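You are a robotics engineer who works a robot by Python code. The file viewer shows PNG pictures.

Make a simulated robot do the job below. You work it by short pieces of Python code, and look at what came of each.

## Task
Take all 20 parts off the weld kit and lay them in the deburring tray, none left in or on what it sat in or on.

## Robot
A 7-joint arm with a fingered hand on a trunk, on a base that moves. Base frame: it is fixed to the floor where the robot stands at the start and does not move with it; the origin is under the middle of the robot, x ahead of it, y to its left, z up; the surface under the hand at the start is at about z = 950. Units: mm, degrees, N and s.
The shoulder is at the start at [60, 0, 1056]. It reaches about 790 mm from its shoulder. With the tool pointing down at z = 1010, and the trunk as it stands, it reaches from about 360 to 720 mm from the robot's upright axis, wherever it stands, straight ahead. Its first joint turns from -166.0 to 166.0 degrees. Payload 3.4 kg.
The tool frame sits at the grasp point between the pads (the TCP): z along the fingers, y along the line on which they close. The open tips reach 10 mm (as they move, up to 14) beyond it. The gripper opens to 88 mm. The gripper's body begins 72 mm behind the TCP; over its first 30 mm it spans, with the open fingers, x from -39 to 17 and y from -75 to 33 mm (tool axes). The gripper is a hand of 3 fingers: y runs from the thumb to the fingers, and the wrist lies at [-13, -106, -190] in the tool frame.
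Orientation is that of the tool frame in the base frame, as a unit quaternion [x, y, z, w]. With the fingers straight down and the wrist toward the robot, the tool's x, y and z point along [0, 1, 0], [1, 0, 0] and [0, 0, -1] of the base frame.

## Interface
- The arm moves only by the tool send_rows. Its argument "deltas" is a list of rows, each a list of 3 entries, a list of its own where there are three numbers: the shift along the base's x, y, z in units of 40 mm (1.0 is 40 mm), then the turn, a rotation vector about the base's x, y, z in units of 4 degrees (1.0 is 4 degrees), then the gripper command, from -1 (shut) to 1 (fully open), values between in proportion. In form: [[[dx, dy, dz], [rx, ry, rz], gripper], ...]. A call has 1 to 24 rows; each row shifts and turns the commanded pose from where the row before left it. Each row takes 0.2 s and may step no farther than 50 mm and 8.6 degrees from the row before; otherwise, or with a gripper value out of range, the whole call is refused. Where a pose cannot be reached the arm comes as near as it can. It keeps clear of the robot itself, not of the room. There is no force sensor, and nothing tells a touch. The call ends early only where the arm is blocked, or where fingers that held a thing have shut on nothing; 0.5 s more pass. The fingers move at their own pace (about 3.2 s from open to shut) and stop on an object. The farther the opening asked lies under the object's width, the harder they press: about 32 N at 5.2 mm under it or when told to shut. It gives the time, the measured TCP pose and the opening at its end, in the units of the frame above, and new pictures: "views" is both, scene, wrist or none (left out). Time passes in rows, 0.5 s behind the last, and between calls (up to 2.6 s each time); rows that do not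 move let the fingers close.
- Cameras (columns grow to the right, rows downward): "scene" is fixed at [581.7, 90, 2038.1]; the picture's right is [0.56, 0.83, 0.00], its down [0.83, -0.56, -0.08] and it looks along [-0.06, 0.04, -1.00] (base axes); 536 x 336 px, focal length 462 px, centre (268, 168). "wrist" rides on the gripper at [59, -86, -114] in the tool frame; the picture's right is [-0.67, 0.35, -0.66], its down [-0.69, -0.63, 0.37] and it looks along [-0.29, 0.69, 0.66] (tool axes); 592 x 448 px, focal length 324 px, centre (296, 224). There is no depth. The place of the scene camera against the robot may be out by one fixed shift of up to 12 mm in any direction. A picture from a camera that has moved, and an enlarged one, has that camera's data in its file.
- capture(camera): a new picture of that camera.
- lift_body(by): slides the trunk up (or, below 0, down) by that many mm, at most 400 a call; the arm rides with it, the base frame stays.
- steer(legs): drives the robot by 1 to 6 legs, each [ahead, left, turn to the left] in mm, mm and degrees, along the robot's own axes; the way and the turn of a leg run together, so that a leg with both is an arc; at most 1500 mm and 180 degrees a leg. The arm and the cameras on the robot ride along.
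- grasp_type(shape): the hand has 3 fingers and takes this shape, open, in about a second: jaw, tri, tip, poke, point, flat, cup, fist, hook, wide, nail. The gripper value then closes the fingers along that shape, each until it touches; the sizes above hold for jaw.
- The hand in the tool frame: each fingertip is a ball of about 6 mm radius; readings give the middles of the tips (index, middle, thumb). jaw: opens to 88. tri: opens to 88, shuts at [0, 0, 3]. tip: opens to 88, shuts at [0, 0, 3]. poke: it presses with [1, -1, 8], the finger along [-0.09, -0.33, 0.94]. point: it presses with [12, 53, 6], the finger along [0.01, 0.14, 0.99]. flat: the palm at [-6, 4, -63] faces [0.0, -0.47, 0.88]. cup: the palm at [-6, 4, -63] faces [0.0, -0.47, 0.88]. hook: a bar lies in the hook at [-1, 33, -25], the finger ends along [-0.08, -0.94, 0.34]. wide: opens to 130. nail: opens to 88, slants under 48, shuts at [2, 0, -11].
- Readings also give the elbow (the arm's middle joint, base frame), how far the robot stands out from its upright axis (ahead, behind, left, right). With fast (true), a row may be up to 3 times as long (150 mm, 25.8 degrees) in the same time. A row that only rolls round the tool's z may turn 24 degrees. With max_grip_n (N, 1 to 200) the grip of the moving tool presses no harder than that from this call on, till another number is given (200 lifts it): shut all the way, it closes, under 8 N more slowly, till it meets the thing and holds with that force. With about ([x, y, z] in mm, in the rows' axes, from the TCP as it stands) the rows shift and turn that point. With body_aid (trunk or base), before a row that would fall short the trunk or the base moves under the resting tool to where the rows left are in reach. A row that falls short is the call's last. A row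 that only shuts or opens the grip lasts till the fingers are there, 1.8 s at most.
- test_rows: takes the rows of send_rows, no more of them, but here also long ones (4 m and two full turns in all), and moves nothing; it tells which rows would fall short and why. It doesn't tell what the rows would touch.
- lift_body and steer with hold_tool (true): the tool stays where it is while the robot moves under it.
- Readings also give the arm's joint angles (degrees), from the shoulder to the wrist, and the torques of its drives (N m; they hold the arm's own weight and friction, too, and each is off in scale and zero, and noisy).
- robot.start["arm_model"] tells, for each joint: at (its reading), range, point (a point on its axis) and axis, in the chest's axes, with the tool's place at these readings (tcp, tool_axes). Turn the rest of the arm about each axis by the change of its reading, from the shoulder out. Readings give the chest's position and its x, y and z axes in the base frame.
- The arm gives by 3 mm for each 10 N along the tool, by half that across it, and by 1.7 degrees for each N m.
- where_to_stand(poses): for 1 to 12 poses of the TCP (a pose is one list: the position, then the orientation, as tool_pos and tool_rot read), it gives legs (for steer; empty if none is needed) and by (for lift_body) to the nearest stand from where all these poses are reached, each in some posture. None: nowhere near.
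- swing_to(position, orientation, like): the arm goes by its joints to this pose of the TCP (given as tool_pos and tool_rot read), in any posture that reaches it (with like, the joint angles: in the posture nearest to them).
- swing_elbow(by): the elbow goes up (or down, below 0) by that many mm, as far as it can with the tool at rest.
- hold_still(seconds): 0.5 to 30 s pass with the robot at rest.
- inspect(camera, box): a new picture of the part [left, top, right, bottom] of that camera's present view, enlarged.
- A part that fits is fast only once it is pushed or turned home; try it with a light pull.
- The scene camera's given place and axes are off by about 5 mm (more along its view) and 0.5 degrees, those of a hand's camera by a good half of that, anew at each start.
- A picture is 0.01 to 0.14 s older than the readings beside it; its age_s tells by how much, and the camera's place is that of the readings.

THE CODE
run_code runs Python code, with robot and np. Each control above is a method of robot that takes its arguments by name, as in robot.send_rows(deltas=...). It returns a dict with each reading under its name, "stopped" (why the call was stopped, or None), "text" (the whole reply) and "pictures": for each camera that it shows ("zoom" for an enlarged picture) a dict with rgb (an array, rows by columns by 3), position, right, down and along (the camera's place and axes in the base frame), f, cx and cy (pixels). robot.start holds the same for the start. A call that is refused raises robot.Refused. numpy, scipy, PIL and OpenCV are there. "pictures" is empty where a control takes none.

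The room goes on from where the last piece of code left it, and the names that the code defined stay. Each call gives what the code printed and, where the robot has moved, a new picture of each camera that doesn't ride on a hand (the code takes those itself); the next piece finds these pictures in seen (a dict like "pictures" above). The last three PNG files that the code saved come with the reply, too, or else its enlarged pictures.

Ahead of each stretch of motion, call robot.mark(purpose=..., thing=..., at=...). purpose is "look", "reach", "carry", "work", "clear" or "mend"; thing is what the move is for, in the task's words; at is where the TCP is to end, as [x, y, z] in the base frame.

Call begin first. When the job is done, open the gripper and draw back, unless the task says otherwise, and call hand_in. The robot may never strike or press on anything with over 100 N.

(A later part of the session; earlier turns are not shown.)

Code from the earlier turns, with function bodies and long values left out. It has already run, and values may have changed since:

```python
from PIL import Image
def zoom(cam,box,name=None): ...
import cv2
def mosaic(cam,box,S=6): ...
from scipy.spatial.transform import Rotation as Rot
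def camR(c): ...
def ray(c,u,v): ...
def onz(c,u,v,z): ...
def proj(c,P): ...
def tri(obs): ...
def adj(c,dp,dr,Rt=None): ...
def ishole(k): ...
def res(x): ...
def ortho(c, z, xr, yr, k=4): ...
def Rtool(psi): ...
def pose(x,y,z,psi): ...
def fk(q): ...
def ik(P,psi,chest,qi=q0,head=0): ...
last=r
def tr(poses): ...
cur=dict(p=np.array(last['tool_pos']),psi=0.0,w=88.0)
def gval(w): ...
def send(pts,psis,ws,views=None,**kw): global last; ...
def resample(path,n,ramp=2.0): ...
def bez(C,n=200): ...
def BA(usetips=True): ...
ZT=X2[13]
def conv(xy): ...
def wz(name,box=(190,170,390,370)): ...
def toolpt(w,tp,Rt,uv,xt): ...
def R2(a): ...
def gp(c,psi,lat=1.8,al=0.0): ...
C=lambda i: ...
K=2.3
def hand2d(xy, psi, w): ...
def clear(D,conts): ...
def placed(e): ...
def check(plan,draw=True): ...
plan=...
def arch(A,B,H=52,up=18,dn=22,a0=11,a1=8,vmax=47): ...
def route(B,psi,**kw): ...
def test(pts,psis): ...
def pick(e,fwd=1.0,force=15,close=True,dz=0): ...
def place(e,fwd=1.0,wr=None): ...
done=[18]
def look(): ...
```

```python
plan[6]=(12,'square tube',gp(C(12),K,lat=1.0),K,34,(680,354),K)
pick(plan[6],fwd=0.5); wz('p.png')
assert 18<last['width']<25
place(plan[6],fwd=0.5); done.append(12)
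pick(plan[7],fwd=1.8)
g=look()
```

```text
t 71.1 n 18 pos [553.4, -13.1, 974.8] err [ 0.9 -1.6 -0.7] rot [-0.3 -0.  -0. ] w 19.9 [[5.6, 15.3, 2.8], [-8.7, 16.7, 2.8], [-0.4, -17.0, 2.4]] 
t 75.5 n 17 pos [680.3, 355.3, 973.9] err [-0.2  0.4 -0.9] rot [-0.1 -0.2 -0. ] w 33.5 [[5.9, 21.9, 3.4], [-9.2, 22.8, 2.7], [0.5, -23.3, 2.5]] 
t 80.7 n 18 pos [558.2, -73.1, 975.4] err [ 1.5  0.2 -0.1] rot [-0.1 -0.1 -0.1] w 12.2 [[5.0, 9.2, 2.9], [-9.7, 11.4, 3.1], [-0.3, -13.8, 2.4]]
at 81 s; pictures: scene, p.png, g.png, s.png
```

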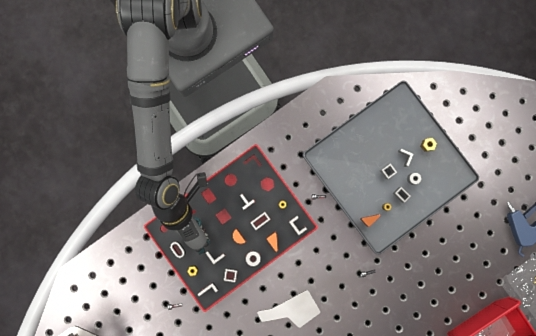

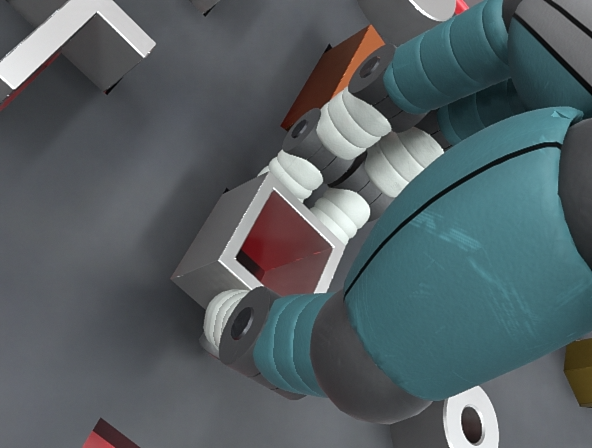

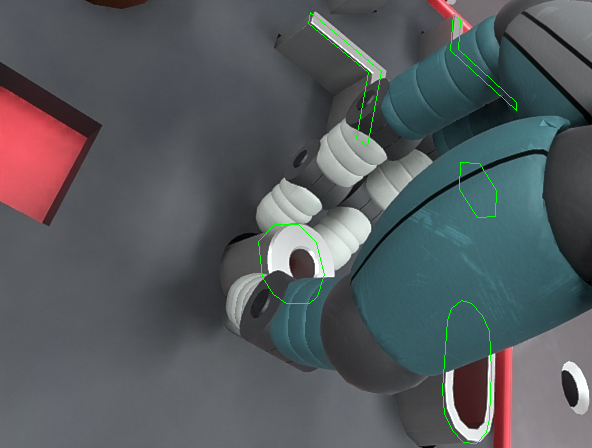

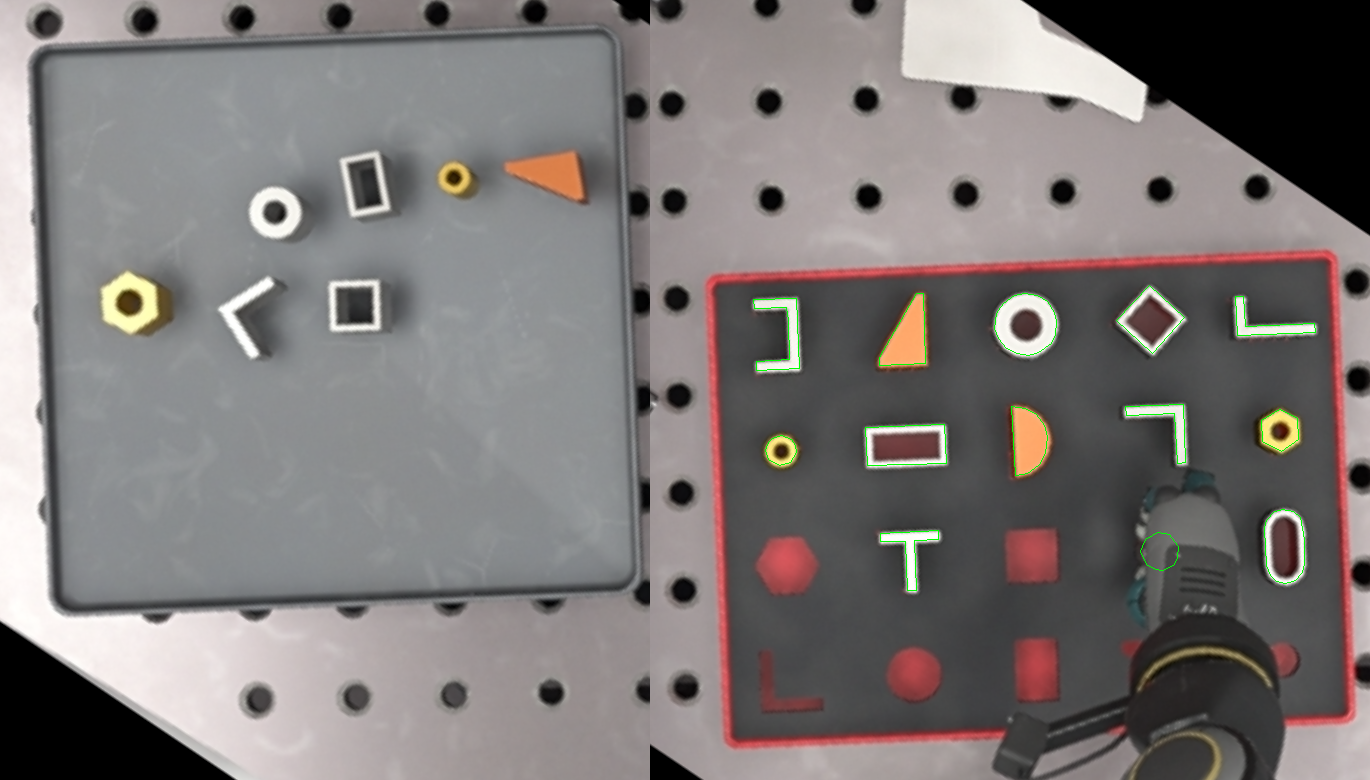

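```python
place(plan[7],fwd=2.5); done.append(13)
plan[8]=(11,'T piece',np.array([549.6,50.5]),K,41,(686,262),K)
pick(plan[8],fwd=1.0)
g=look()
```

```text
t 85.5 n 18 pos [690.4, 311.1, 975.4] err [0.  1.3 0. ] rot [ 0.2  0.1 -0.2] w 30.7 [[4.9, 19.8, 2.9], [-8.4, 21.3, 2.7], [-0.1, -22.8, 2.3]] 
t 90.1 n 15 pos [552.2, 50.9, 974.8] err [ 1.6  0.4 -0.7] rot [-0.2 -0.  -0. ] w 24.5 [[4.4, 17.3, 3.1], [-9.3, 18.1, 3.1], [-0.9, -18.9, 1.5]]
at 90 s; pictures: scene, g.png, s.png
```

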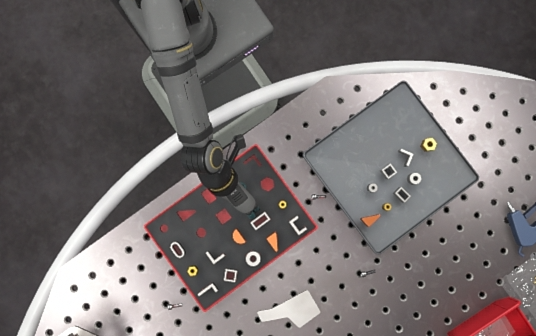

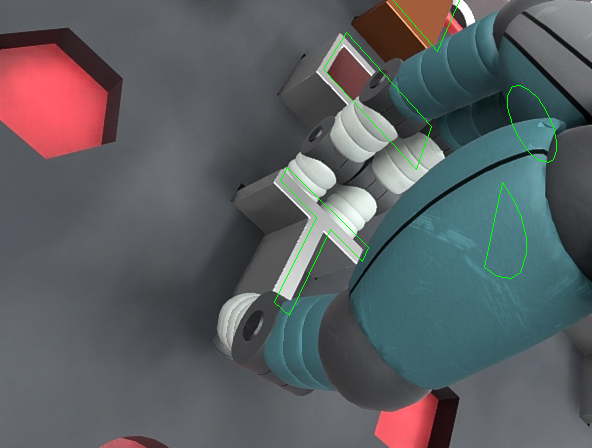

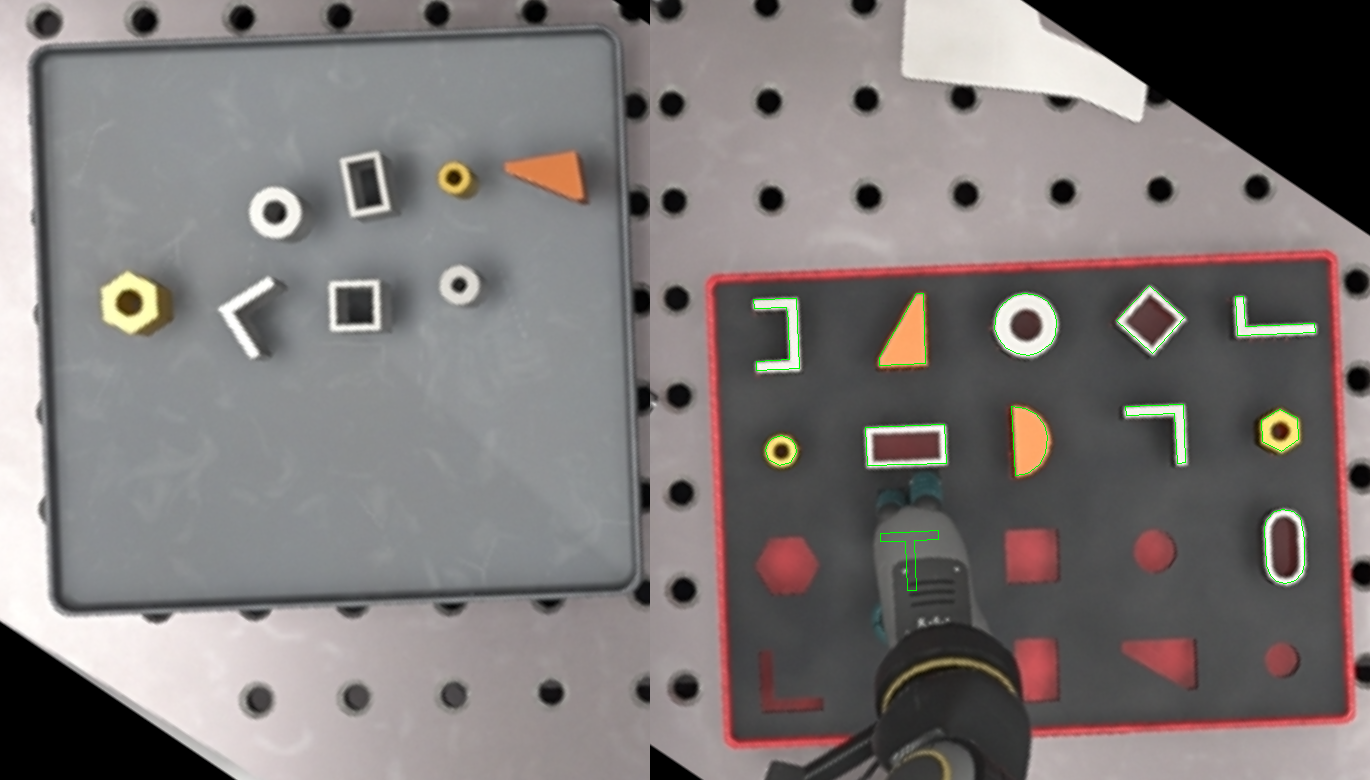

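```python
place(plan[8],fwd=1.0); done.append(11)
pick(plan[9],fwd=2.0)
g=look()
```

```text
t 93.8 n 14 pos [686.5, 264.4, 975.0] err [-0.1  2.3  0.2] rot [-0.2 -0.1 -0.2] w 40.1 [[4.3, 25.7, 3.4], [-10.5, 26.2, 2.9], [0.5, -27.3, 1.9]] 
t 98.2 n 12 pos [608.5, 118.3, 976.3] err [1.5 1.7 0.8] rot [-0.2 -0.1 -0.2] w 7.3 [[5.4, 2.6, 1.9], [-9.4, 11.9, 2.7], [0.7, -7.2, 0.9]]
at 98 s; pictures: scene, g.png, s.png
```

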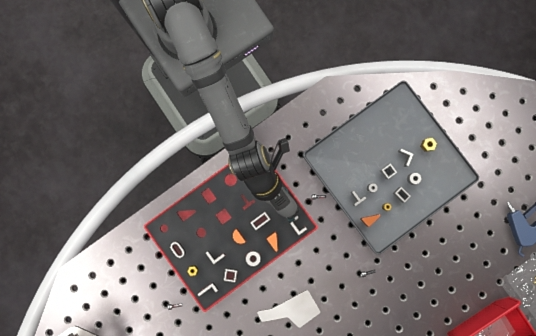

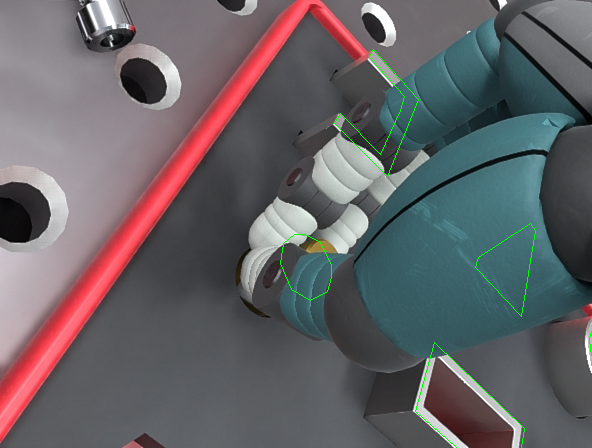

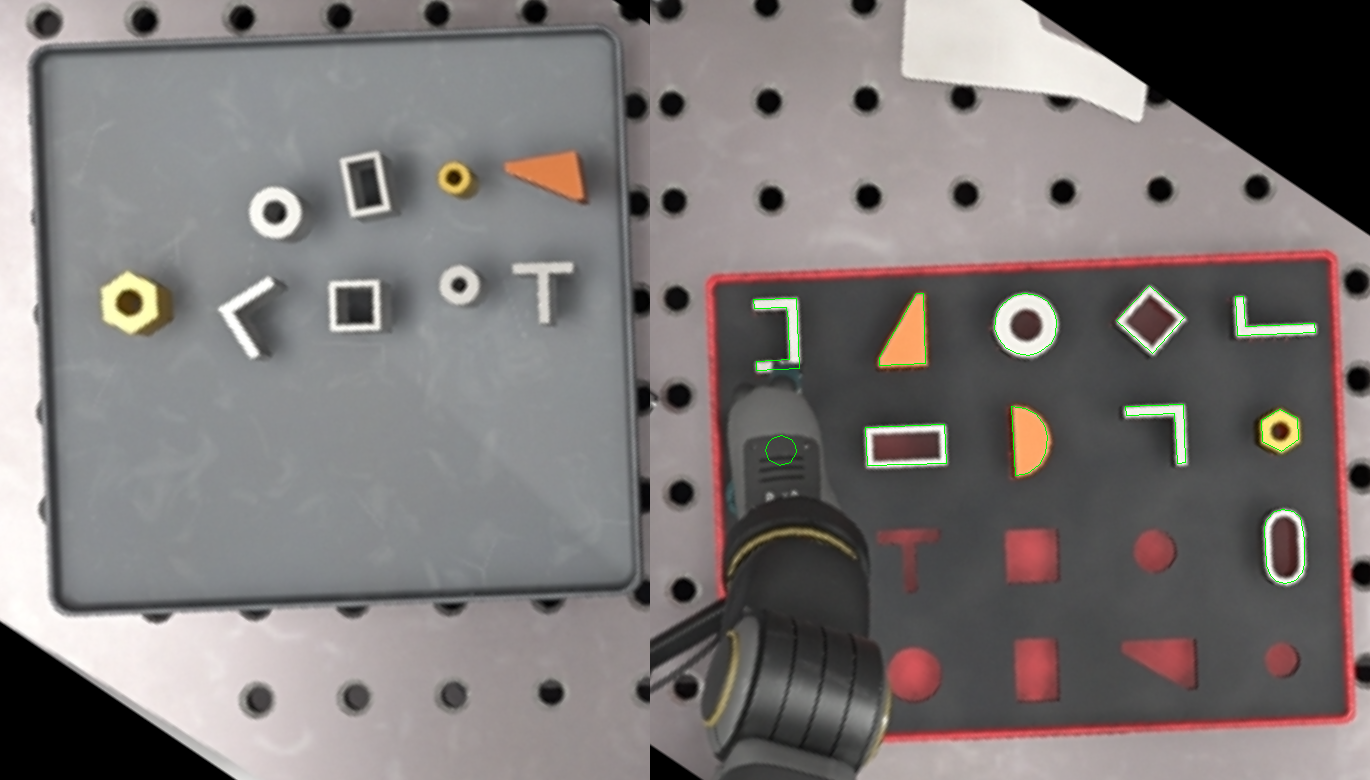

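```python
print(last['text'])
g=wz(None,(240,235,338,309)); V=cv2.resize(g['rgb'],None,fx=2,fy=2,interpolation=cv2.INTER_CUBIC); a=np.linspace(0,2*np.pi,80); c=C(9)
for z,col in [(ZT,(255,0,0)),(964.3,(0,200,0))]:
    uv=proj(g,np.c_[c[0]+8*np.cos(a),c[1]+8*np.sin(a),np.full(80,z)])
    cv2.polylines(V,[(uv*2).astype(np.int32)],True,col,1)
Image.fromarray(V).save('v.png')
s=zoom('scene',[245,178,334,234],'s.png')
```

```text
t: 98.2
tool_pos: [608.5, 118.3, 976.3]
tool_rot: [0.694, 0.72, -0.001, 0.002]
width: 7.3
shape: jaw
fingertips: [[5.4, 2.6, 1.9], [-9.4, 11.9, 2.7], [0.7, -7.2, 0.9]]
joint angles: [8.4, 15.6, -0.2, 105.5, 16.4, 23.2, -23.8]
joint torques: [0.38, -6.78, -0.24, -4.12, 0.07, -0.3, 0.04]
elbow: [220.5, 145.2, 1297.2]
joints allow a turn about the tool's z of: [0.0, -110.0]
trunk travel left (down, up): [-529.0, 61.0]
robot x, y, heading: [58.1, 162.9, -0.1]
stands out: [593.0, 268.0, 278.0, 278.0]
chest position: [59.3, 161.1, 1055.9]
chest axes: [[1.0, 0.0001, 0.0003], [-0.0001, 1.0, -0.0006], [-0.0003, 0.0006, 1.0]]
at 98 s; pictures: v.png, s.png
```

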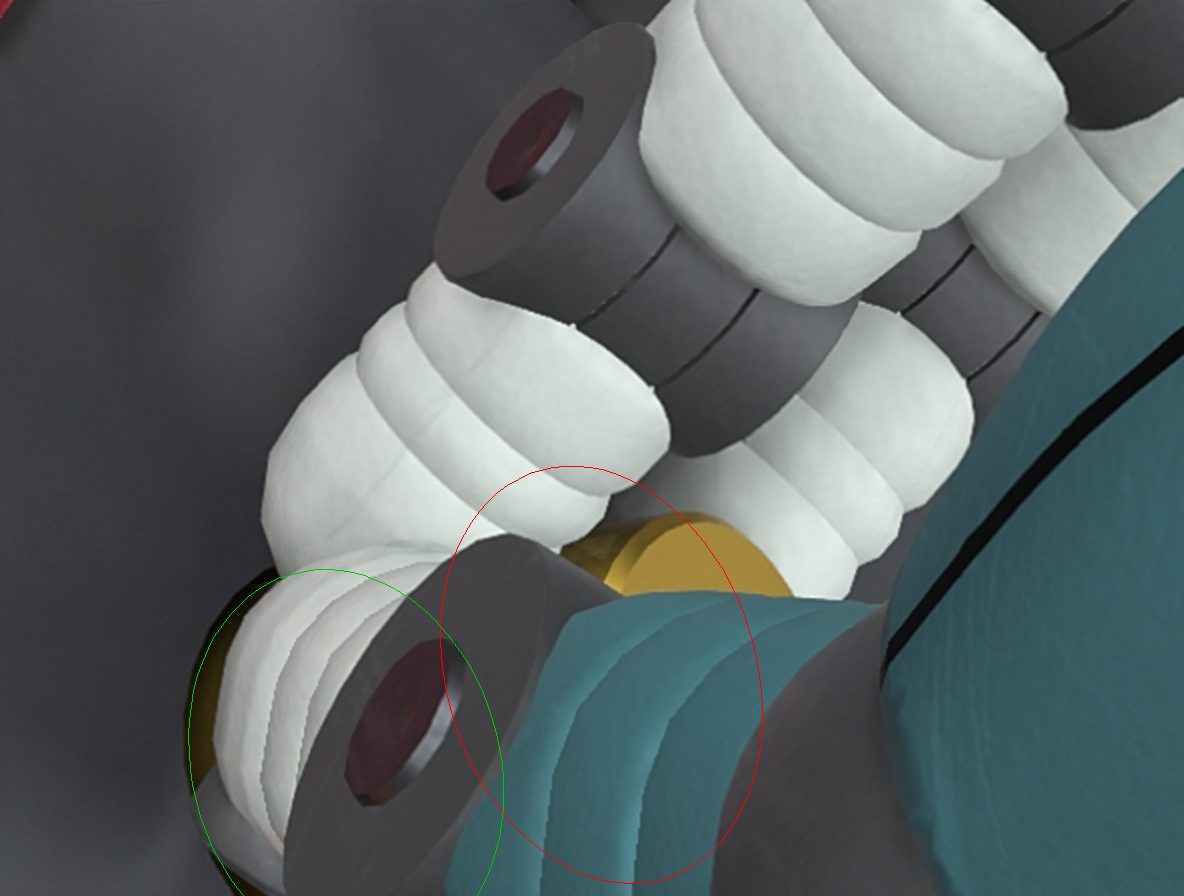

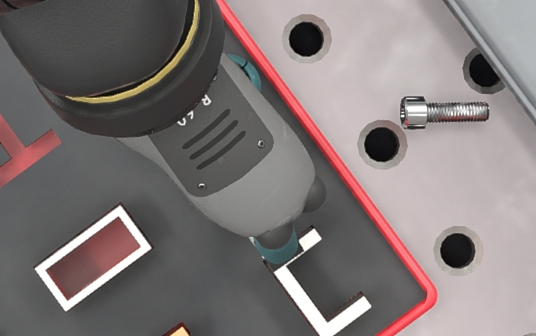

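```python
B=cur['p']+[-1.5,-2.6,-0.8]
robot.mark(purpose='mend',thing='brass bush gripped off-centre',at=B.round(1).tolist())
send([cur['p'].copy(),B],[K,K],[28,28])
def bushview(c,r=8):
    g=wz(None,(225,225,355,345)); V=cv2.resize(g['rgb'],None,fx=2,fy=2,interpolation=cv2.INTER_CUBIC); a=np.linspace(0,2*np.pi,80)
    for z,col in [(ZT,(255,0,0)),(964.3,(0,200,0))]:
        uv=proj(g,np.c_[c[0]+r*np.cos(a),c[1]+r*np.sin(a),np.full(80,z)])
        cv2.polylines(V,[(uv*2).astype(np.int32)],True,col,1)
    Image.fromarray(V).save('v.png'); return g
g=bushview(C(9))
```

```text
t 100.2 n 2 pos [607.4, 115.4, 975.4] err [1.9 1.4 0.7] rot [-0.1 -0.1 -0.2] w 26.3 [[4.3, 19.4, 3.4], [-9.6, 20.0, 3.4], [0.3, -20.5, 2.6]]
at 100 s; pictures: scene, v.png
```

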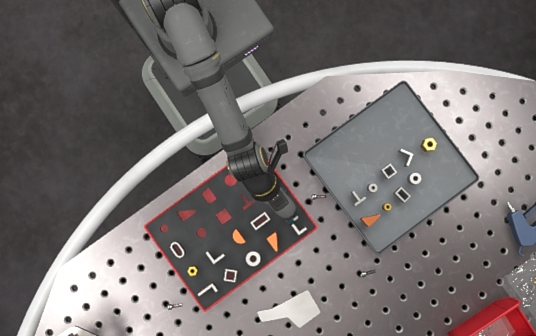

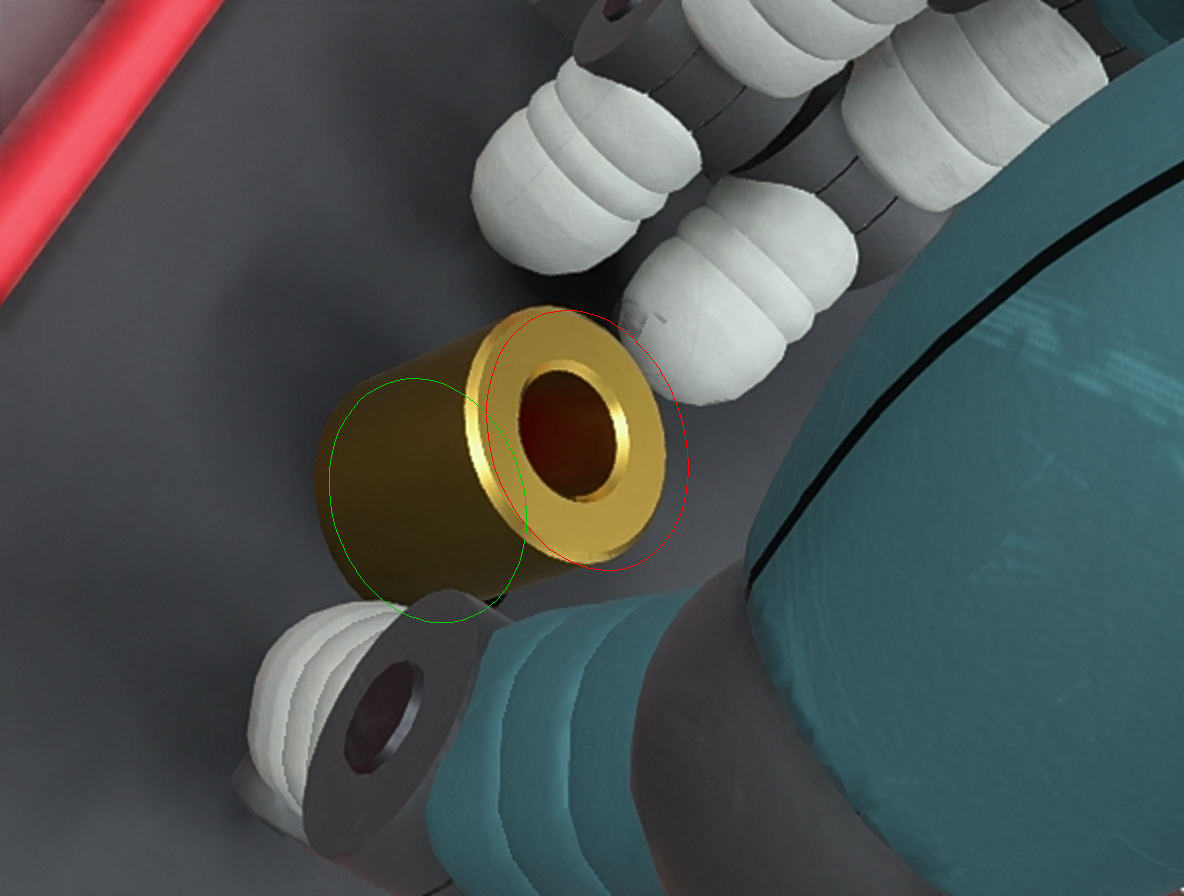

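```python
Rt=Rot.from_quat(last['tool_rot']).as_matrix(); tp=np.array(last['tool_pos'])
for z in (ZT,ZT-1.5): print(Rt.T@(onz(g,286,215,z)-tp))
send([cur['p'].copy()],[K],[0],max_grip_n=12)
g=bushview(C(9))
```

```text
[ 0.8 -2.9 -5.2]
[ 0.  -1.7 -3.7]
t 101.8 n 1 pos [606.9, 114.9, 975.4] err [1.4 0.9 0.7] rot [-0.2 -0.1 -0.2] w 6.7 [[5.1, 9.9, 3.8], [-9.3, 8.9, 3.9], [0.1, -10.8, 3.1]]
at 102 s; pictures: scene, v.png
```

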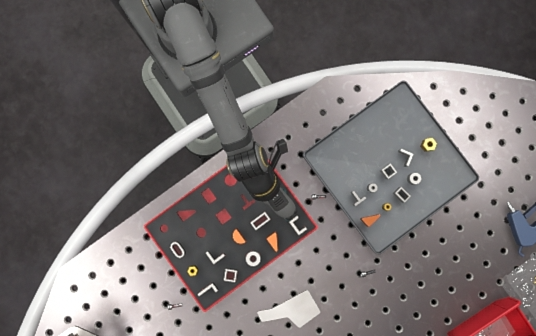

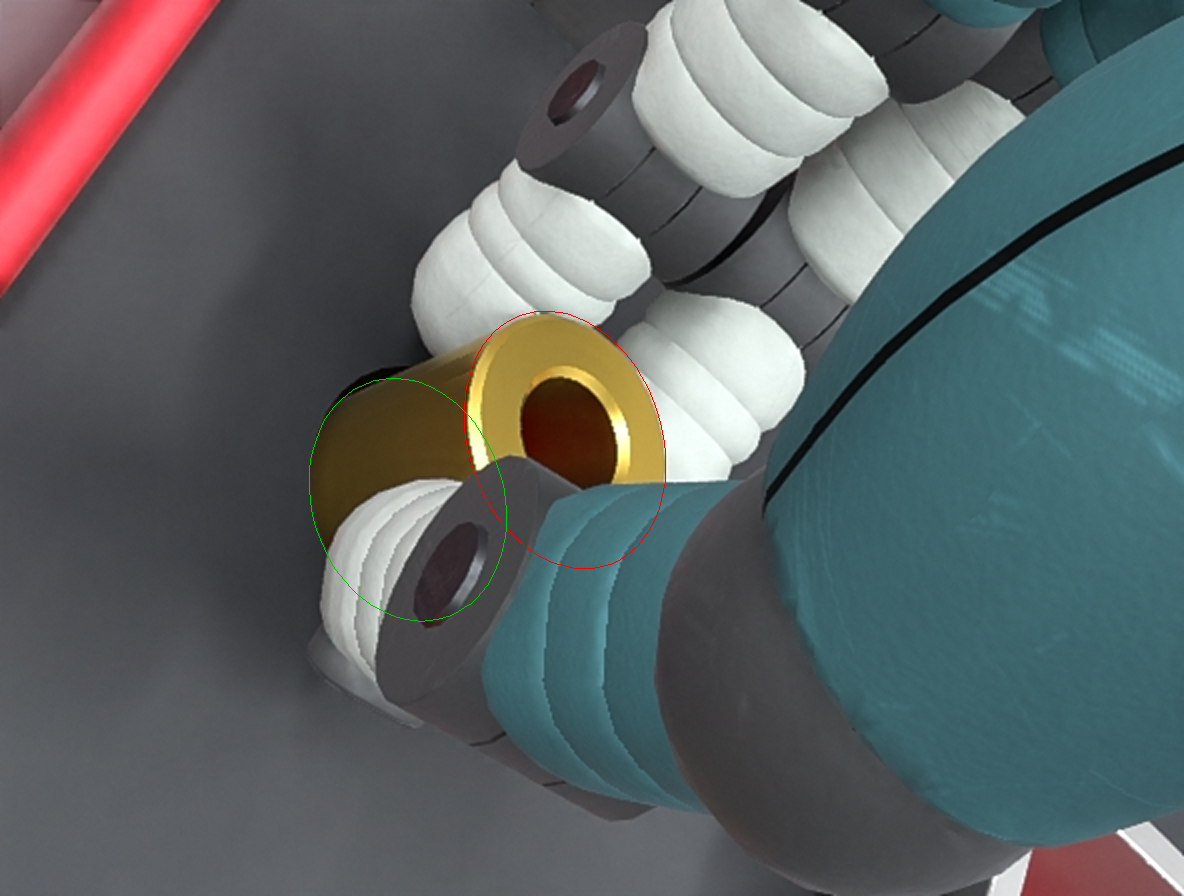

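```python
cur['p']=cur['p']+[1.4,1.3,0.5]
_send=send
def send(*a,**k):
    r=_send(*a,**k); cur['p']=cur['p']+0.5*(np.array(r['tool_pos'])-cur['p']); return r
cur['zg']=975.4
plan[9]=(9,'brass bush',gp(C(9),K,lat=0.3),K,27,(622,490),10)
place(plan[9],fwd=2.0); done.append(9)
plan[10]=(8,'long rectangular tube',gp(C(8),K,lat=1.0),K,30,(617,442),K)
pick(plan[10],fwd=0.6)
g=look()
```

```text
t 106.9 n 17 pos [624.3, 490.9, 974.5] err [ 0.4  0.3 -0.9] rot [-0.2 -0.1 -0.2] w 25.2 [[5.0, 20.3, 4.9], [-9.8, 20.4, 3.6], [-0.4, -21.3, 2.9]] 
t 111.7 n 18 pos [607.0, 51.4, 977.2] err [-1.2 -1.9  1.7] rot [-0.1 -0.2  0.1] w 14.9 [[5.3, 14.8, 3.7], [-8.9, 15.4, 2.5], [0.3, -12.6, 2.4]]
at 112 s; pictures: scene, g.png, s.png
```

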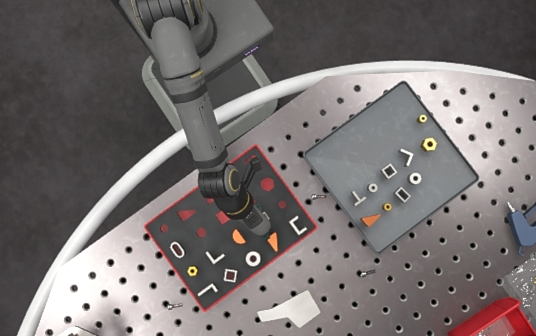

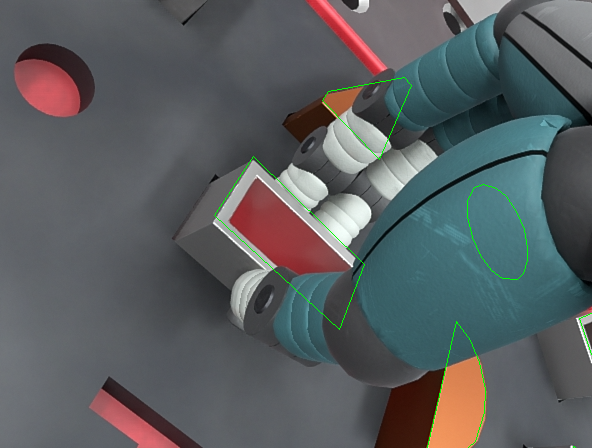

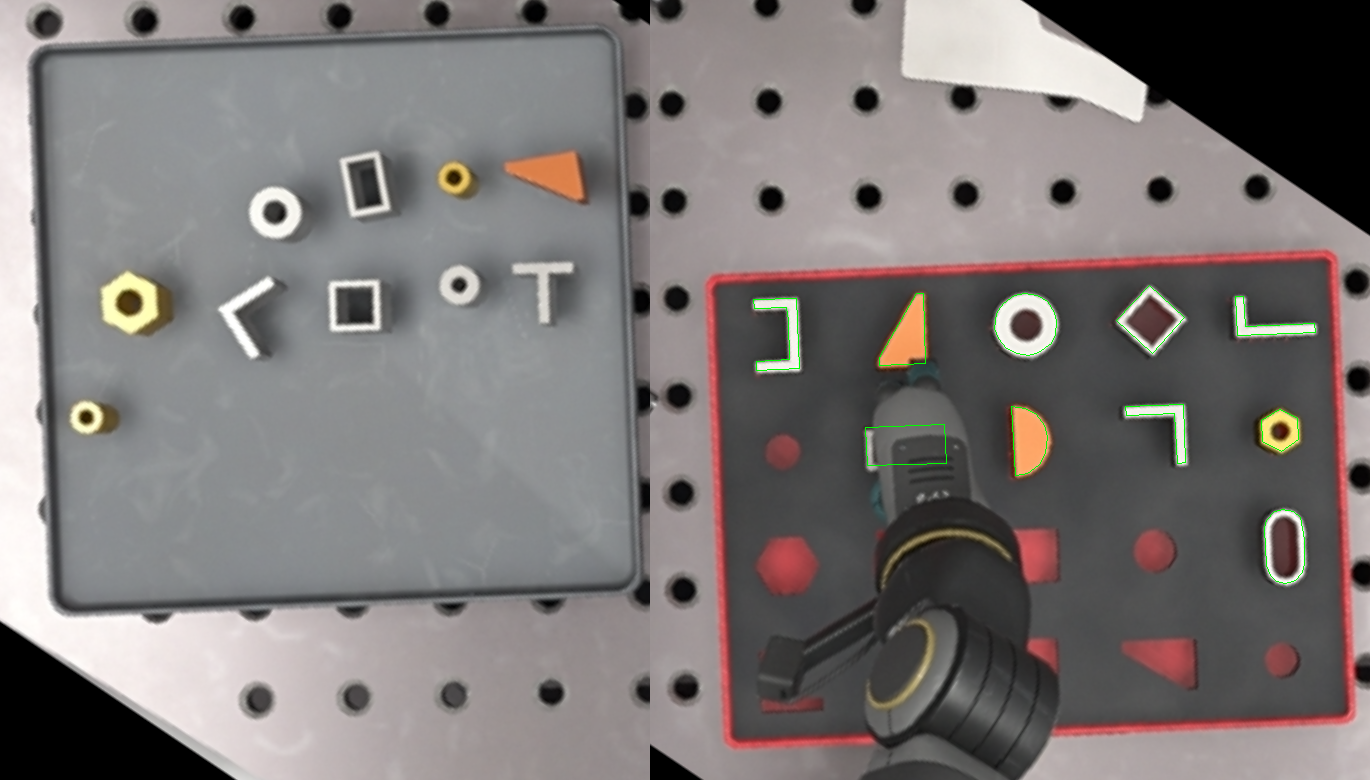

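```python
def send(*a,**k):
    r=_send(*a,**k); cur['p']=cur['p']+0.3*(np.array(r['tool_pos'])-cur['p']); return r
cur['zg']=976.8
place(plan[10],fwd=0.0,wr=32); done.append(8)
plan[11]=(4,'channel piece',np.array([663.1,118.3]),K,48,(628,304),K)
pick(plan[11],fwd=0.8)
g=look()
```

```text
t 116.2 n 17 pos [616.0, 443.0, 975.8] err [-1.1  0.  -1. ] rot [-0.2 -0.2  0.1] w 29.9 [[4.9, 23.5, 3.8], [-8.7, 22.5, 3.7], [0.1, -23.0, 3.3]] 
t 120.6 n 16 pos [664.0, 117.3, 973.0] err [ 0.1 -1.  -2.5] rot [-0.1 -0.2  0.1] w 31.7 [[4.9, 21.2, 3.0], [-9.0, 21.8, 3.2], [-0.2, -22.2, 1.7]]
at 121 s; pictures: scene, g.png, s.png
```

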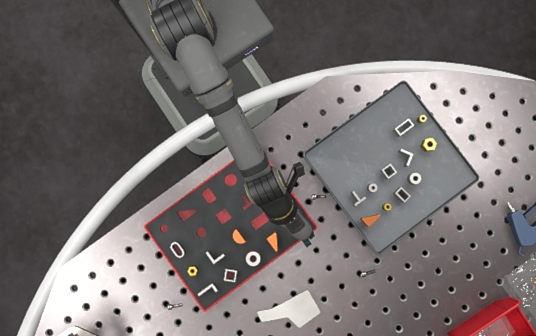

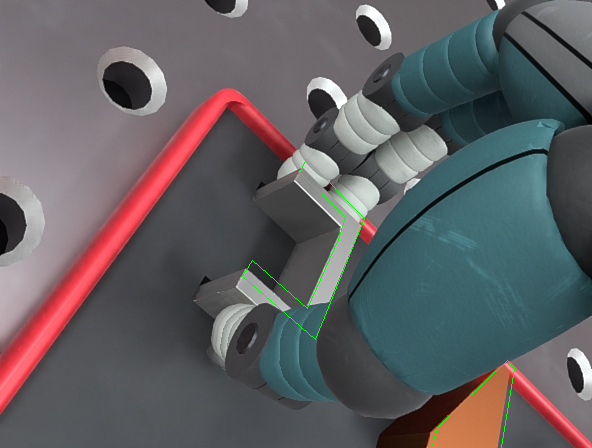

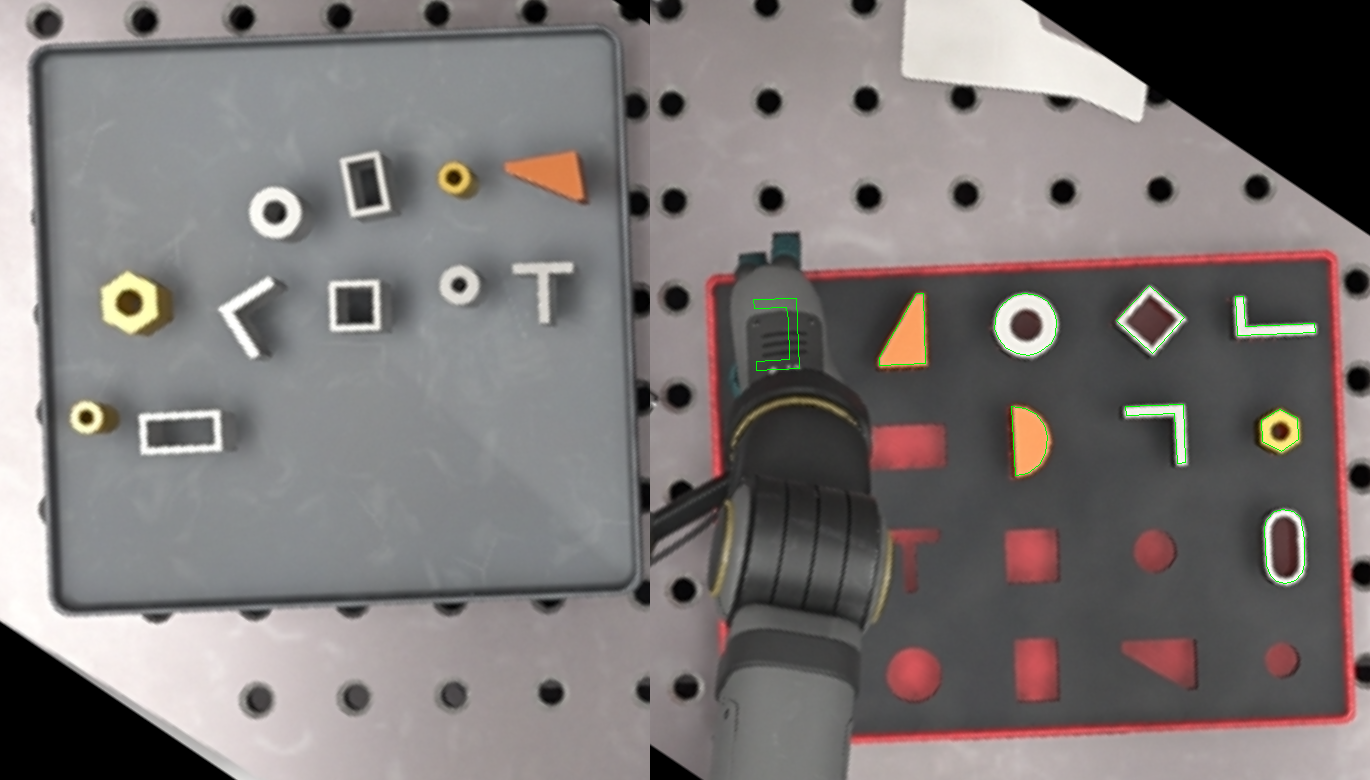

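```python
plan[12]=(7,'small hex nut',gp(C(7),-30+K,lat=1.0),-30+K,30,(613,391),-15)
plan[13]=(3,'unequal angle piece',np.array([665.5,-133.5]),K,19,(630,260),K)
plan[14]=(0,'square tube',gp(C(0),-45+K,lat=1.3),-45+K,36,(622,348),K)
plan[15]=(5,'angle piece',np.array([625.1,-69.0]),K,19,(562,480),K)
plan[16]=(2,'large steel ring',gp(C(2),-35,lat=1.0),-35,43,(562,422),-35)
check(plan)
cur['zg']=973.9
place(plan[11],fwd=0.8); done.append(4)
pick(plan[12],fwd=1.3,dz=0.5)
g=look()
```

```text
18 steel ring own 1.8 kit 6.2 11 | tray 99 None part 99 None wall 70.7 reach 296 545
15 rectangular tube own 5.3 kit 4.7 12 | tray 33.6 18 part 27.5 18 wall 55.4 reach 329 541
17 brass bush own 5.5 kit 4.7 10 | tray 24.7 15 part 26.9 15 wall 63.9 reach 394 532
16 copper gusset own 5.1 kit 9.4 13 | tray 32.2 17 part 15.2 17 wall 14.1 reach 366 527
14 large hex nut own 5.3 kit 7.6 19 | tray 62.5 18 part 56.2 18 wall 34.7 reach 327 535
19 angle piece own 4.6 kit 58.2 11 | tray 4.5 18 part 20.4 18 wall 92.7 reach 413 515
12 square tube own 4.3 kit 3.3 6 | tray 7.3 15 part 30.1 19 wall 111.5 reach 377 487
13 steel spacer own 5.1 kit 10.1 5 | tray 10.9 17 part 24.3 12 wall 68.0 reach 400 480
11 T piece own 5.2 kit 7.3 8 | tray 6.2 16 part 22.5 13 wall 16.4 reach 348 467
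9 brass bush own 5.5 kit 6.2 4 | tray 14.7 14 part 41.1 14 wall 15.8 reach 384 498
8 long rectangular tube own 4.7 kit 4.8 1 | tray 19.0 14 part 20.3 9 wall 51.3 reach 402 472
4 channel piece own 5.6 kit 46.3 1 | tray 6.6 13 part 32.6 13 wall 65.5 reach 441 422
7 small hex nut own 5.3 kit 12.5 10 | tray 11.6 19 part 21.0 8 wall 69.4 reach 471 458
3 unequal angle piece own 4.7 kit 35.5 0 | tray 18.0 11 part 13.5 4 wall 12.6 reach 539 405
0 square tube own 5.4 kit 16.2 5 | tray 7.5 12 part 20.9 7 wall 74.4 reach 494 431
5 angle piece own 5.4 kit 36.3 2 | tray 10.4 8 part 30.4 8 wall 16.0 reach 470 463
2 large steel ring own 5.5 kit 11.3 6 | tray 7.2 7 part 27.6 5 wall 14.4 reach 469 467
10 oval tube own 5.3 kit 95.1 6 | tray 8.0 2 part 23.3 0 wall 14.9 reach 463 531
6 half-round piece own 5.3 kit 38.3 1 | tray 7.7 10 part 22.0 4 wall 17.0 reach 478 505
1 copper gusset own 5.9 kit 99 None | tray 7.8 6 part 29.2 3 wall 17.1 reach 524 478
t 124.3 n 13 pos [630.2, 303.1, 974.6] err [ 1.4 -2.4  0.7] rot [-0.1 -0.2  0.1] w 46.9 [[4.8, 29.3, 2.9], [-8.8, 30.4, 2.6], [0.4, -31.3, 1.9]] 
t 130.6 n 18 pos [615.1, -135.1, 975.7] err [-1.6 -0.5 -0.3] rot [ 0.2 -0.1 -0.2] w 14.6 [[6.1, 14.8, 3.8], [-9.7, 11.4, 1.8], [-0.7, -12.7, 1.2]]
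at 131 s; pictures: scene, lay.png, g.png, s.png
```

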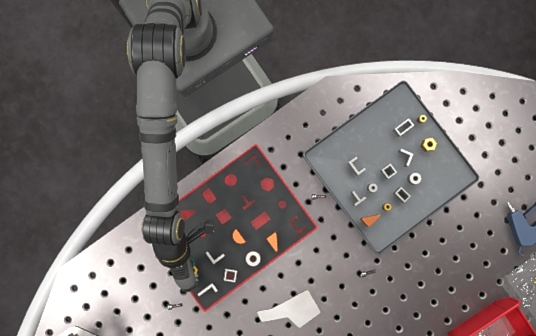

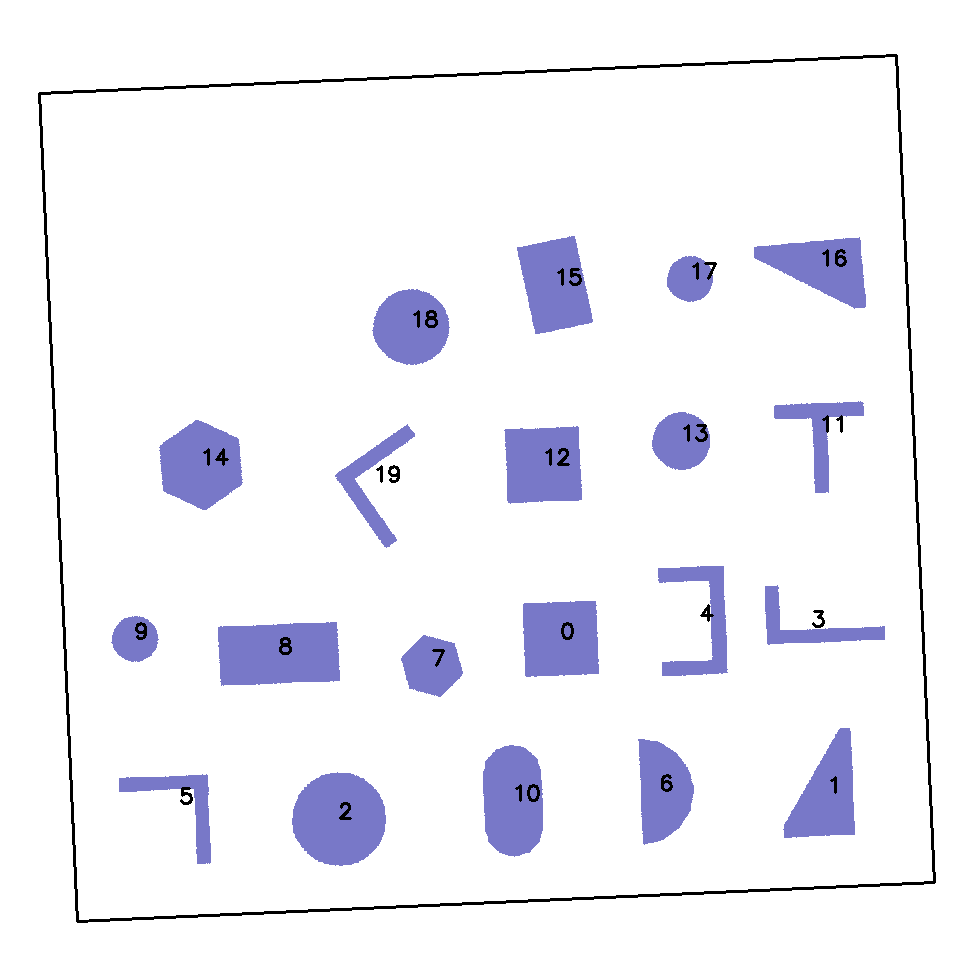

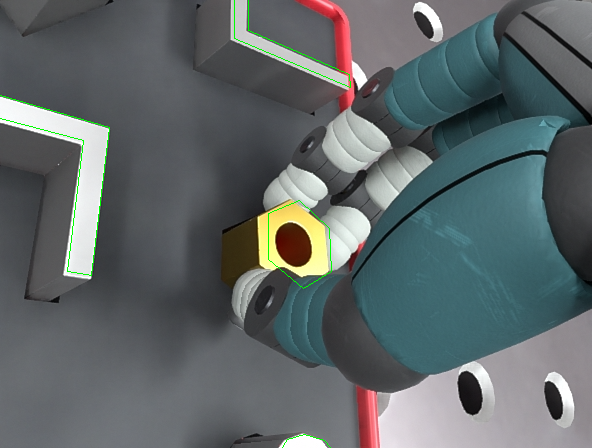

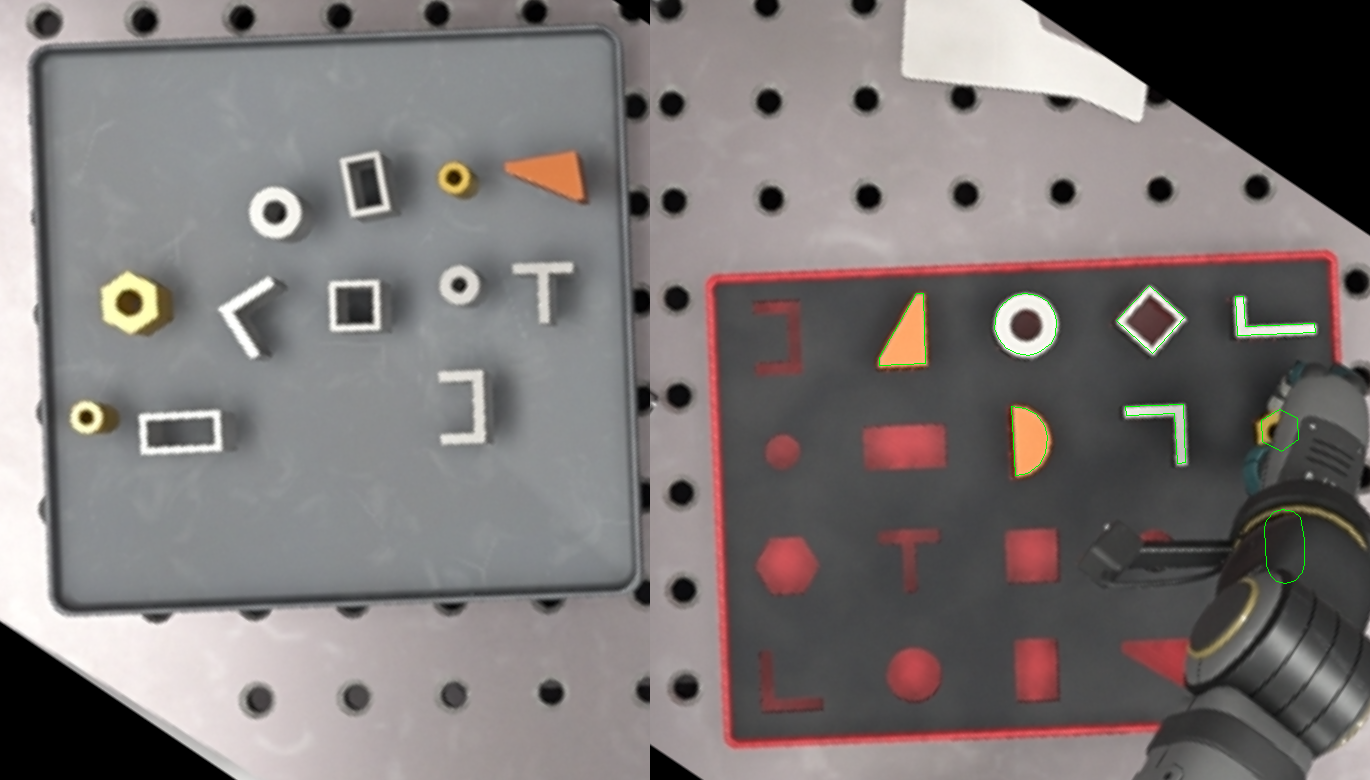

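```python
place(plan[12],fwd=0.5,wr=32); done.append(7)
wz('p.png')
plan[13]=(3,'unequal angle piece',np.array([665.5,-133.5]),K,19,(630,259),K)
pick(plan[13],fwd=0.5,dz=0.3)
g=look()
```

```text
t 136.5 n 20 pos [615.0, 392.6, 974.4] err [ 1.3  0.8 -1.3] rot [-0.3 -0.  -0.1] w 32.3 [[5.4, 22.3, 2.8], [-9.2, 22.8, 3.8], [0.5, -22.1, 2.5]] 
t 142.4 n 20 pos [667.5, -133.3, 975.1] err [ 1.5  0.2 -0.7] rot [-0.2 -0.1  0.1] w 0.1 [[1.1, 5.2, 3.2], [-8.9, 6.3, 3.6], [-0.7, -6.6, 1.7]]
at 142 s; pictures: scene, p.png, g.png, s.png
```

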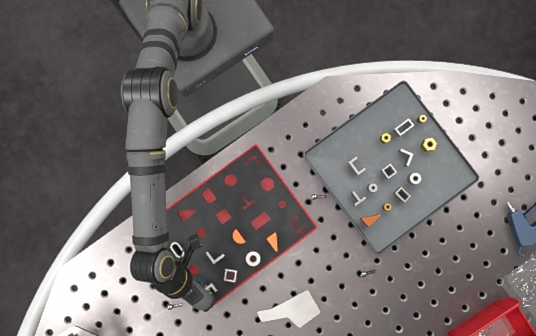

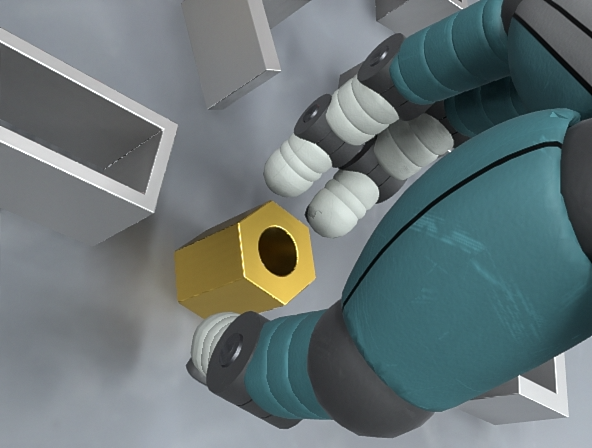

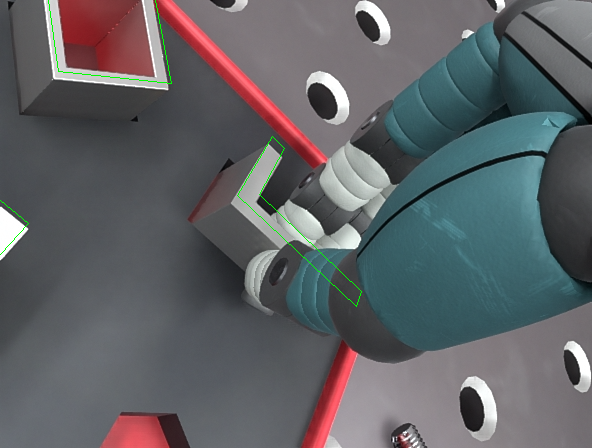

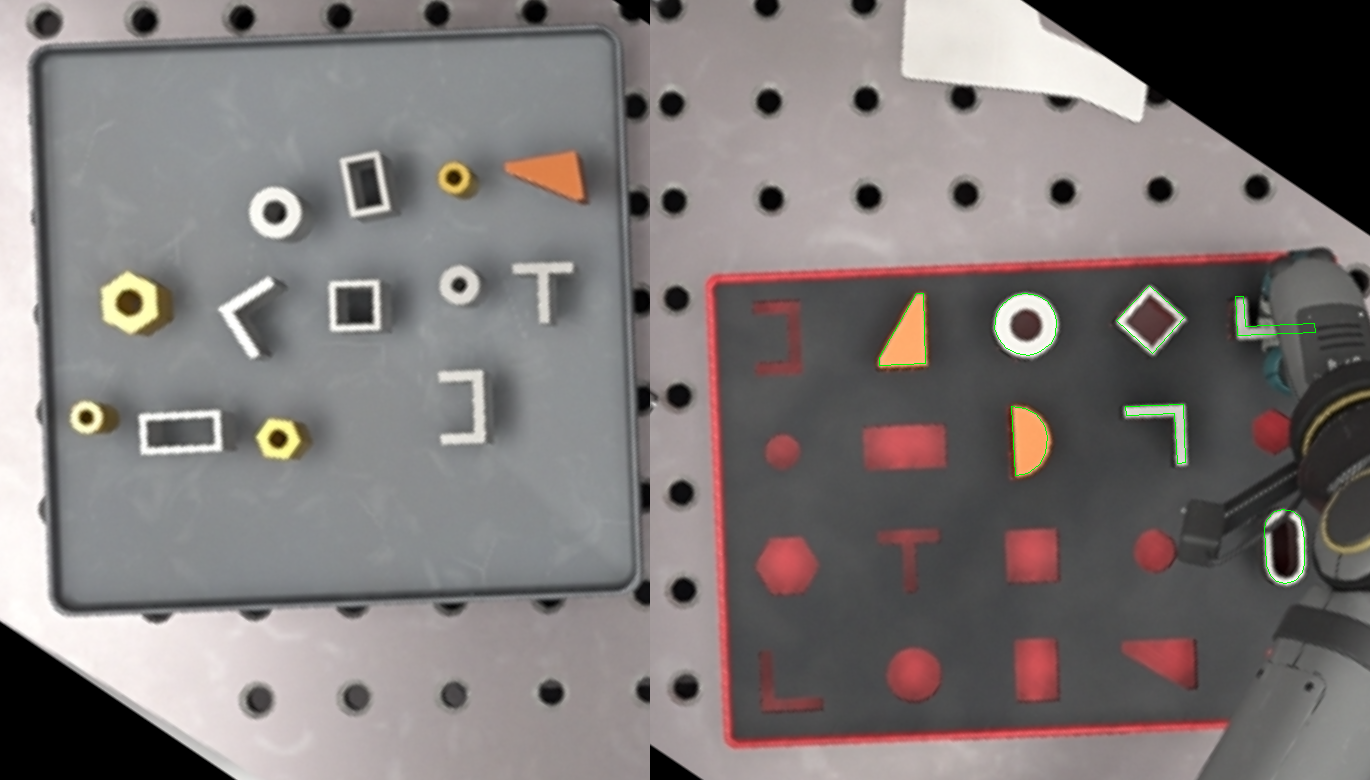

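```python
place(plan[13],fwd=1.0); done.append(3)
wz('p.png')
pick(plan[14],fwd=0.8,dz=0.3)
g=look()
```

```text
t 146.9 n 17 pos [623.4, 258.4, 976.8] err [-0.8  0.5  1.7] rot [-0.2 -0.1 -0. ] w 19.1 [[4.8, 15.3, 2.7], [-10.4, 15.7, 2.7], [-0.6, -15.9, 2.1]] 
t 151.5 n 16 pos [672.0, -69.3, 974.8] err [ 0.1  0.4 -1. ] rot [-0.2  0.1 -0. ] w 21.5 [[3.8, 17.1, 2.8], [-8.9, 17.3, 3.2], [-0.6, -15.9, 2.1]]
at 152 s; pictures: scene, p.png, g.png, s.png
```

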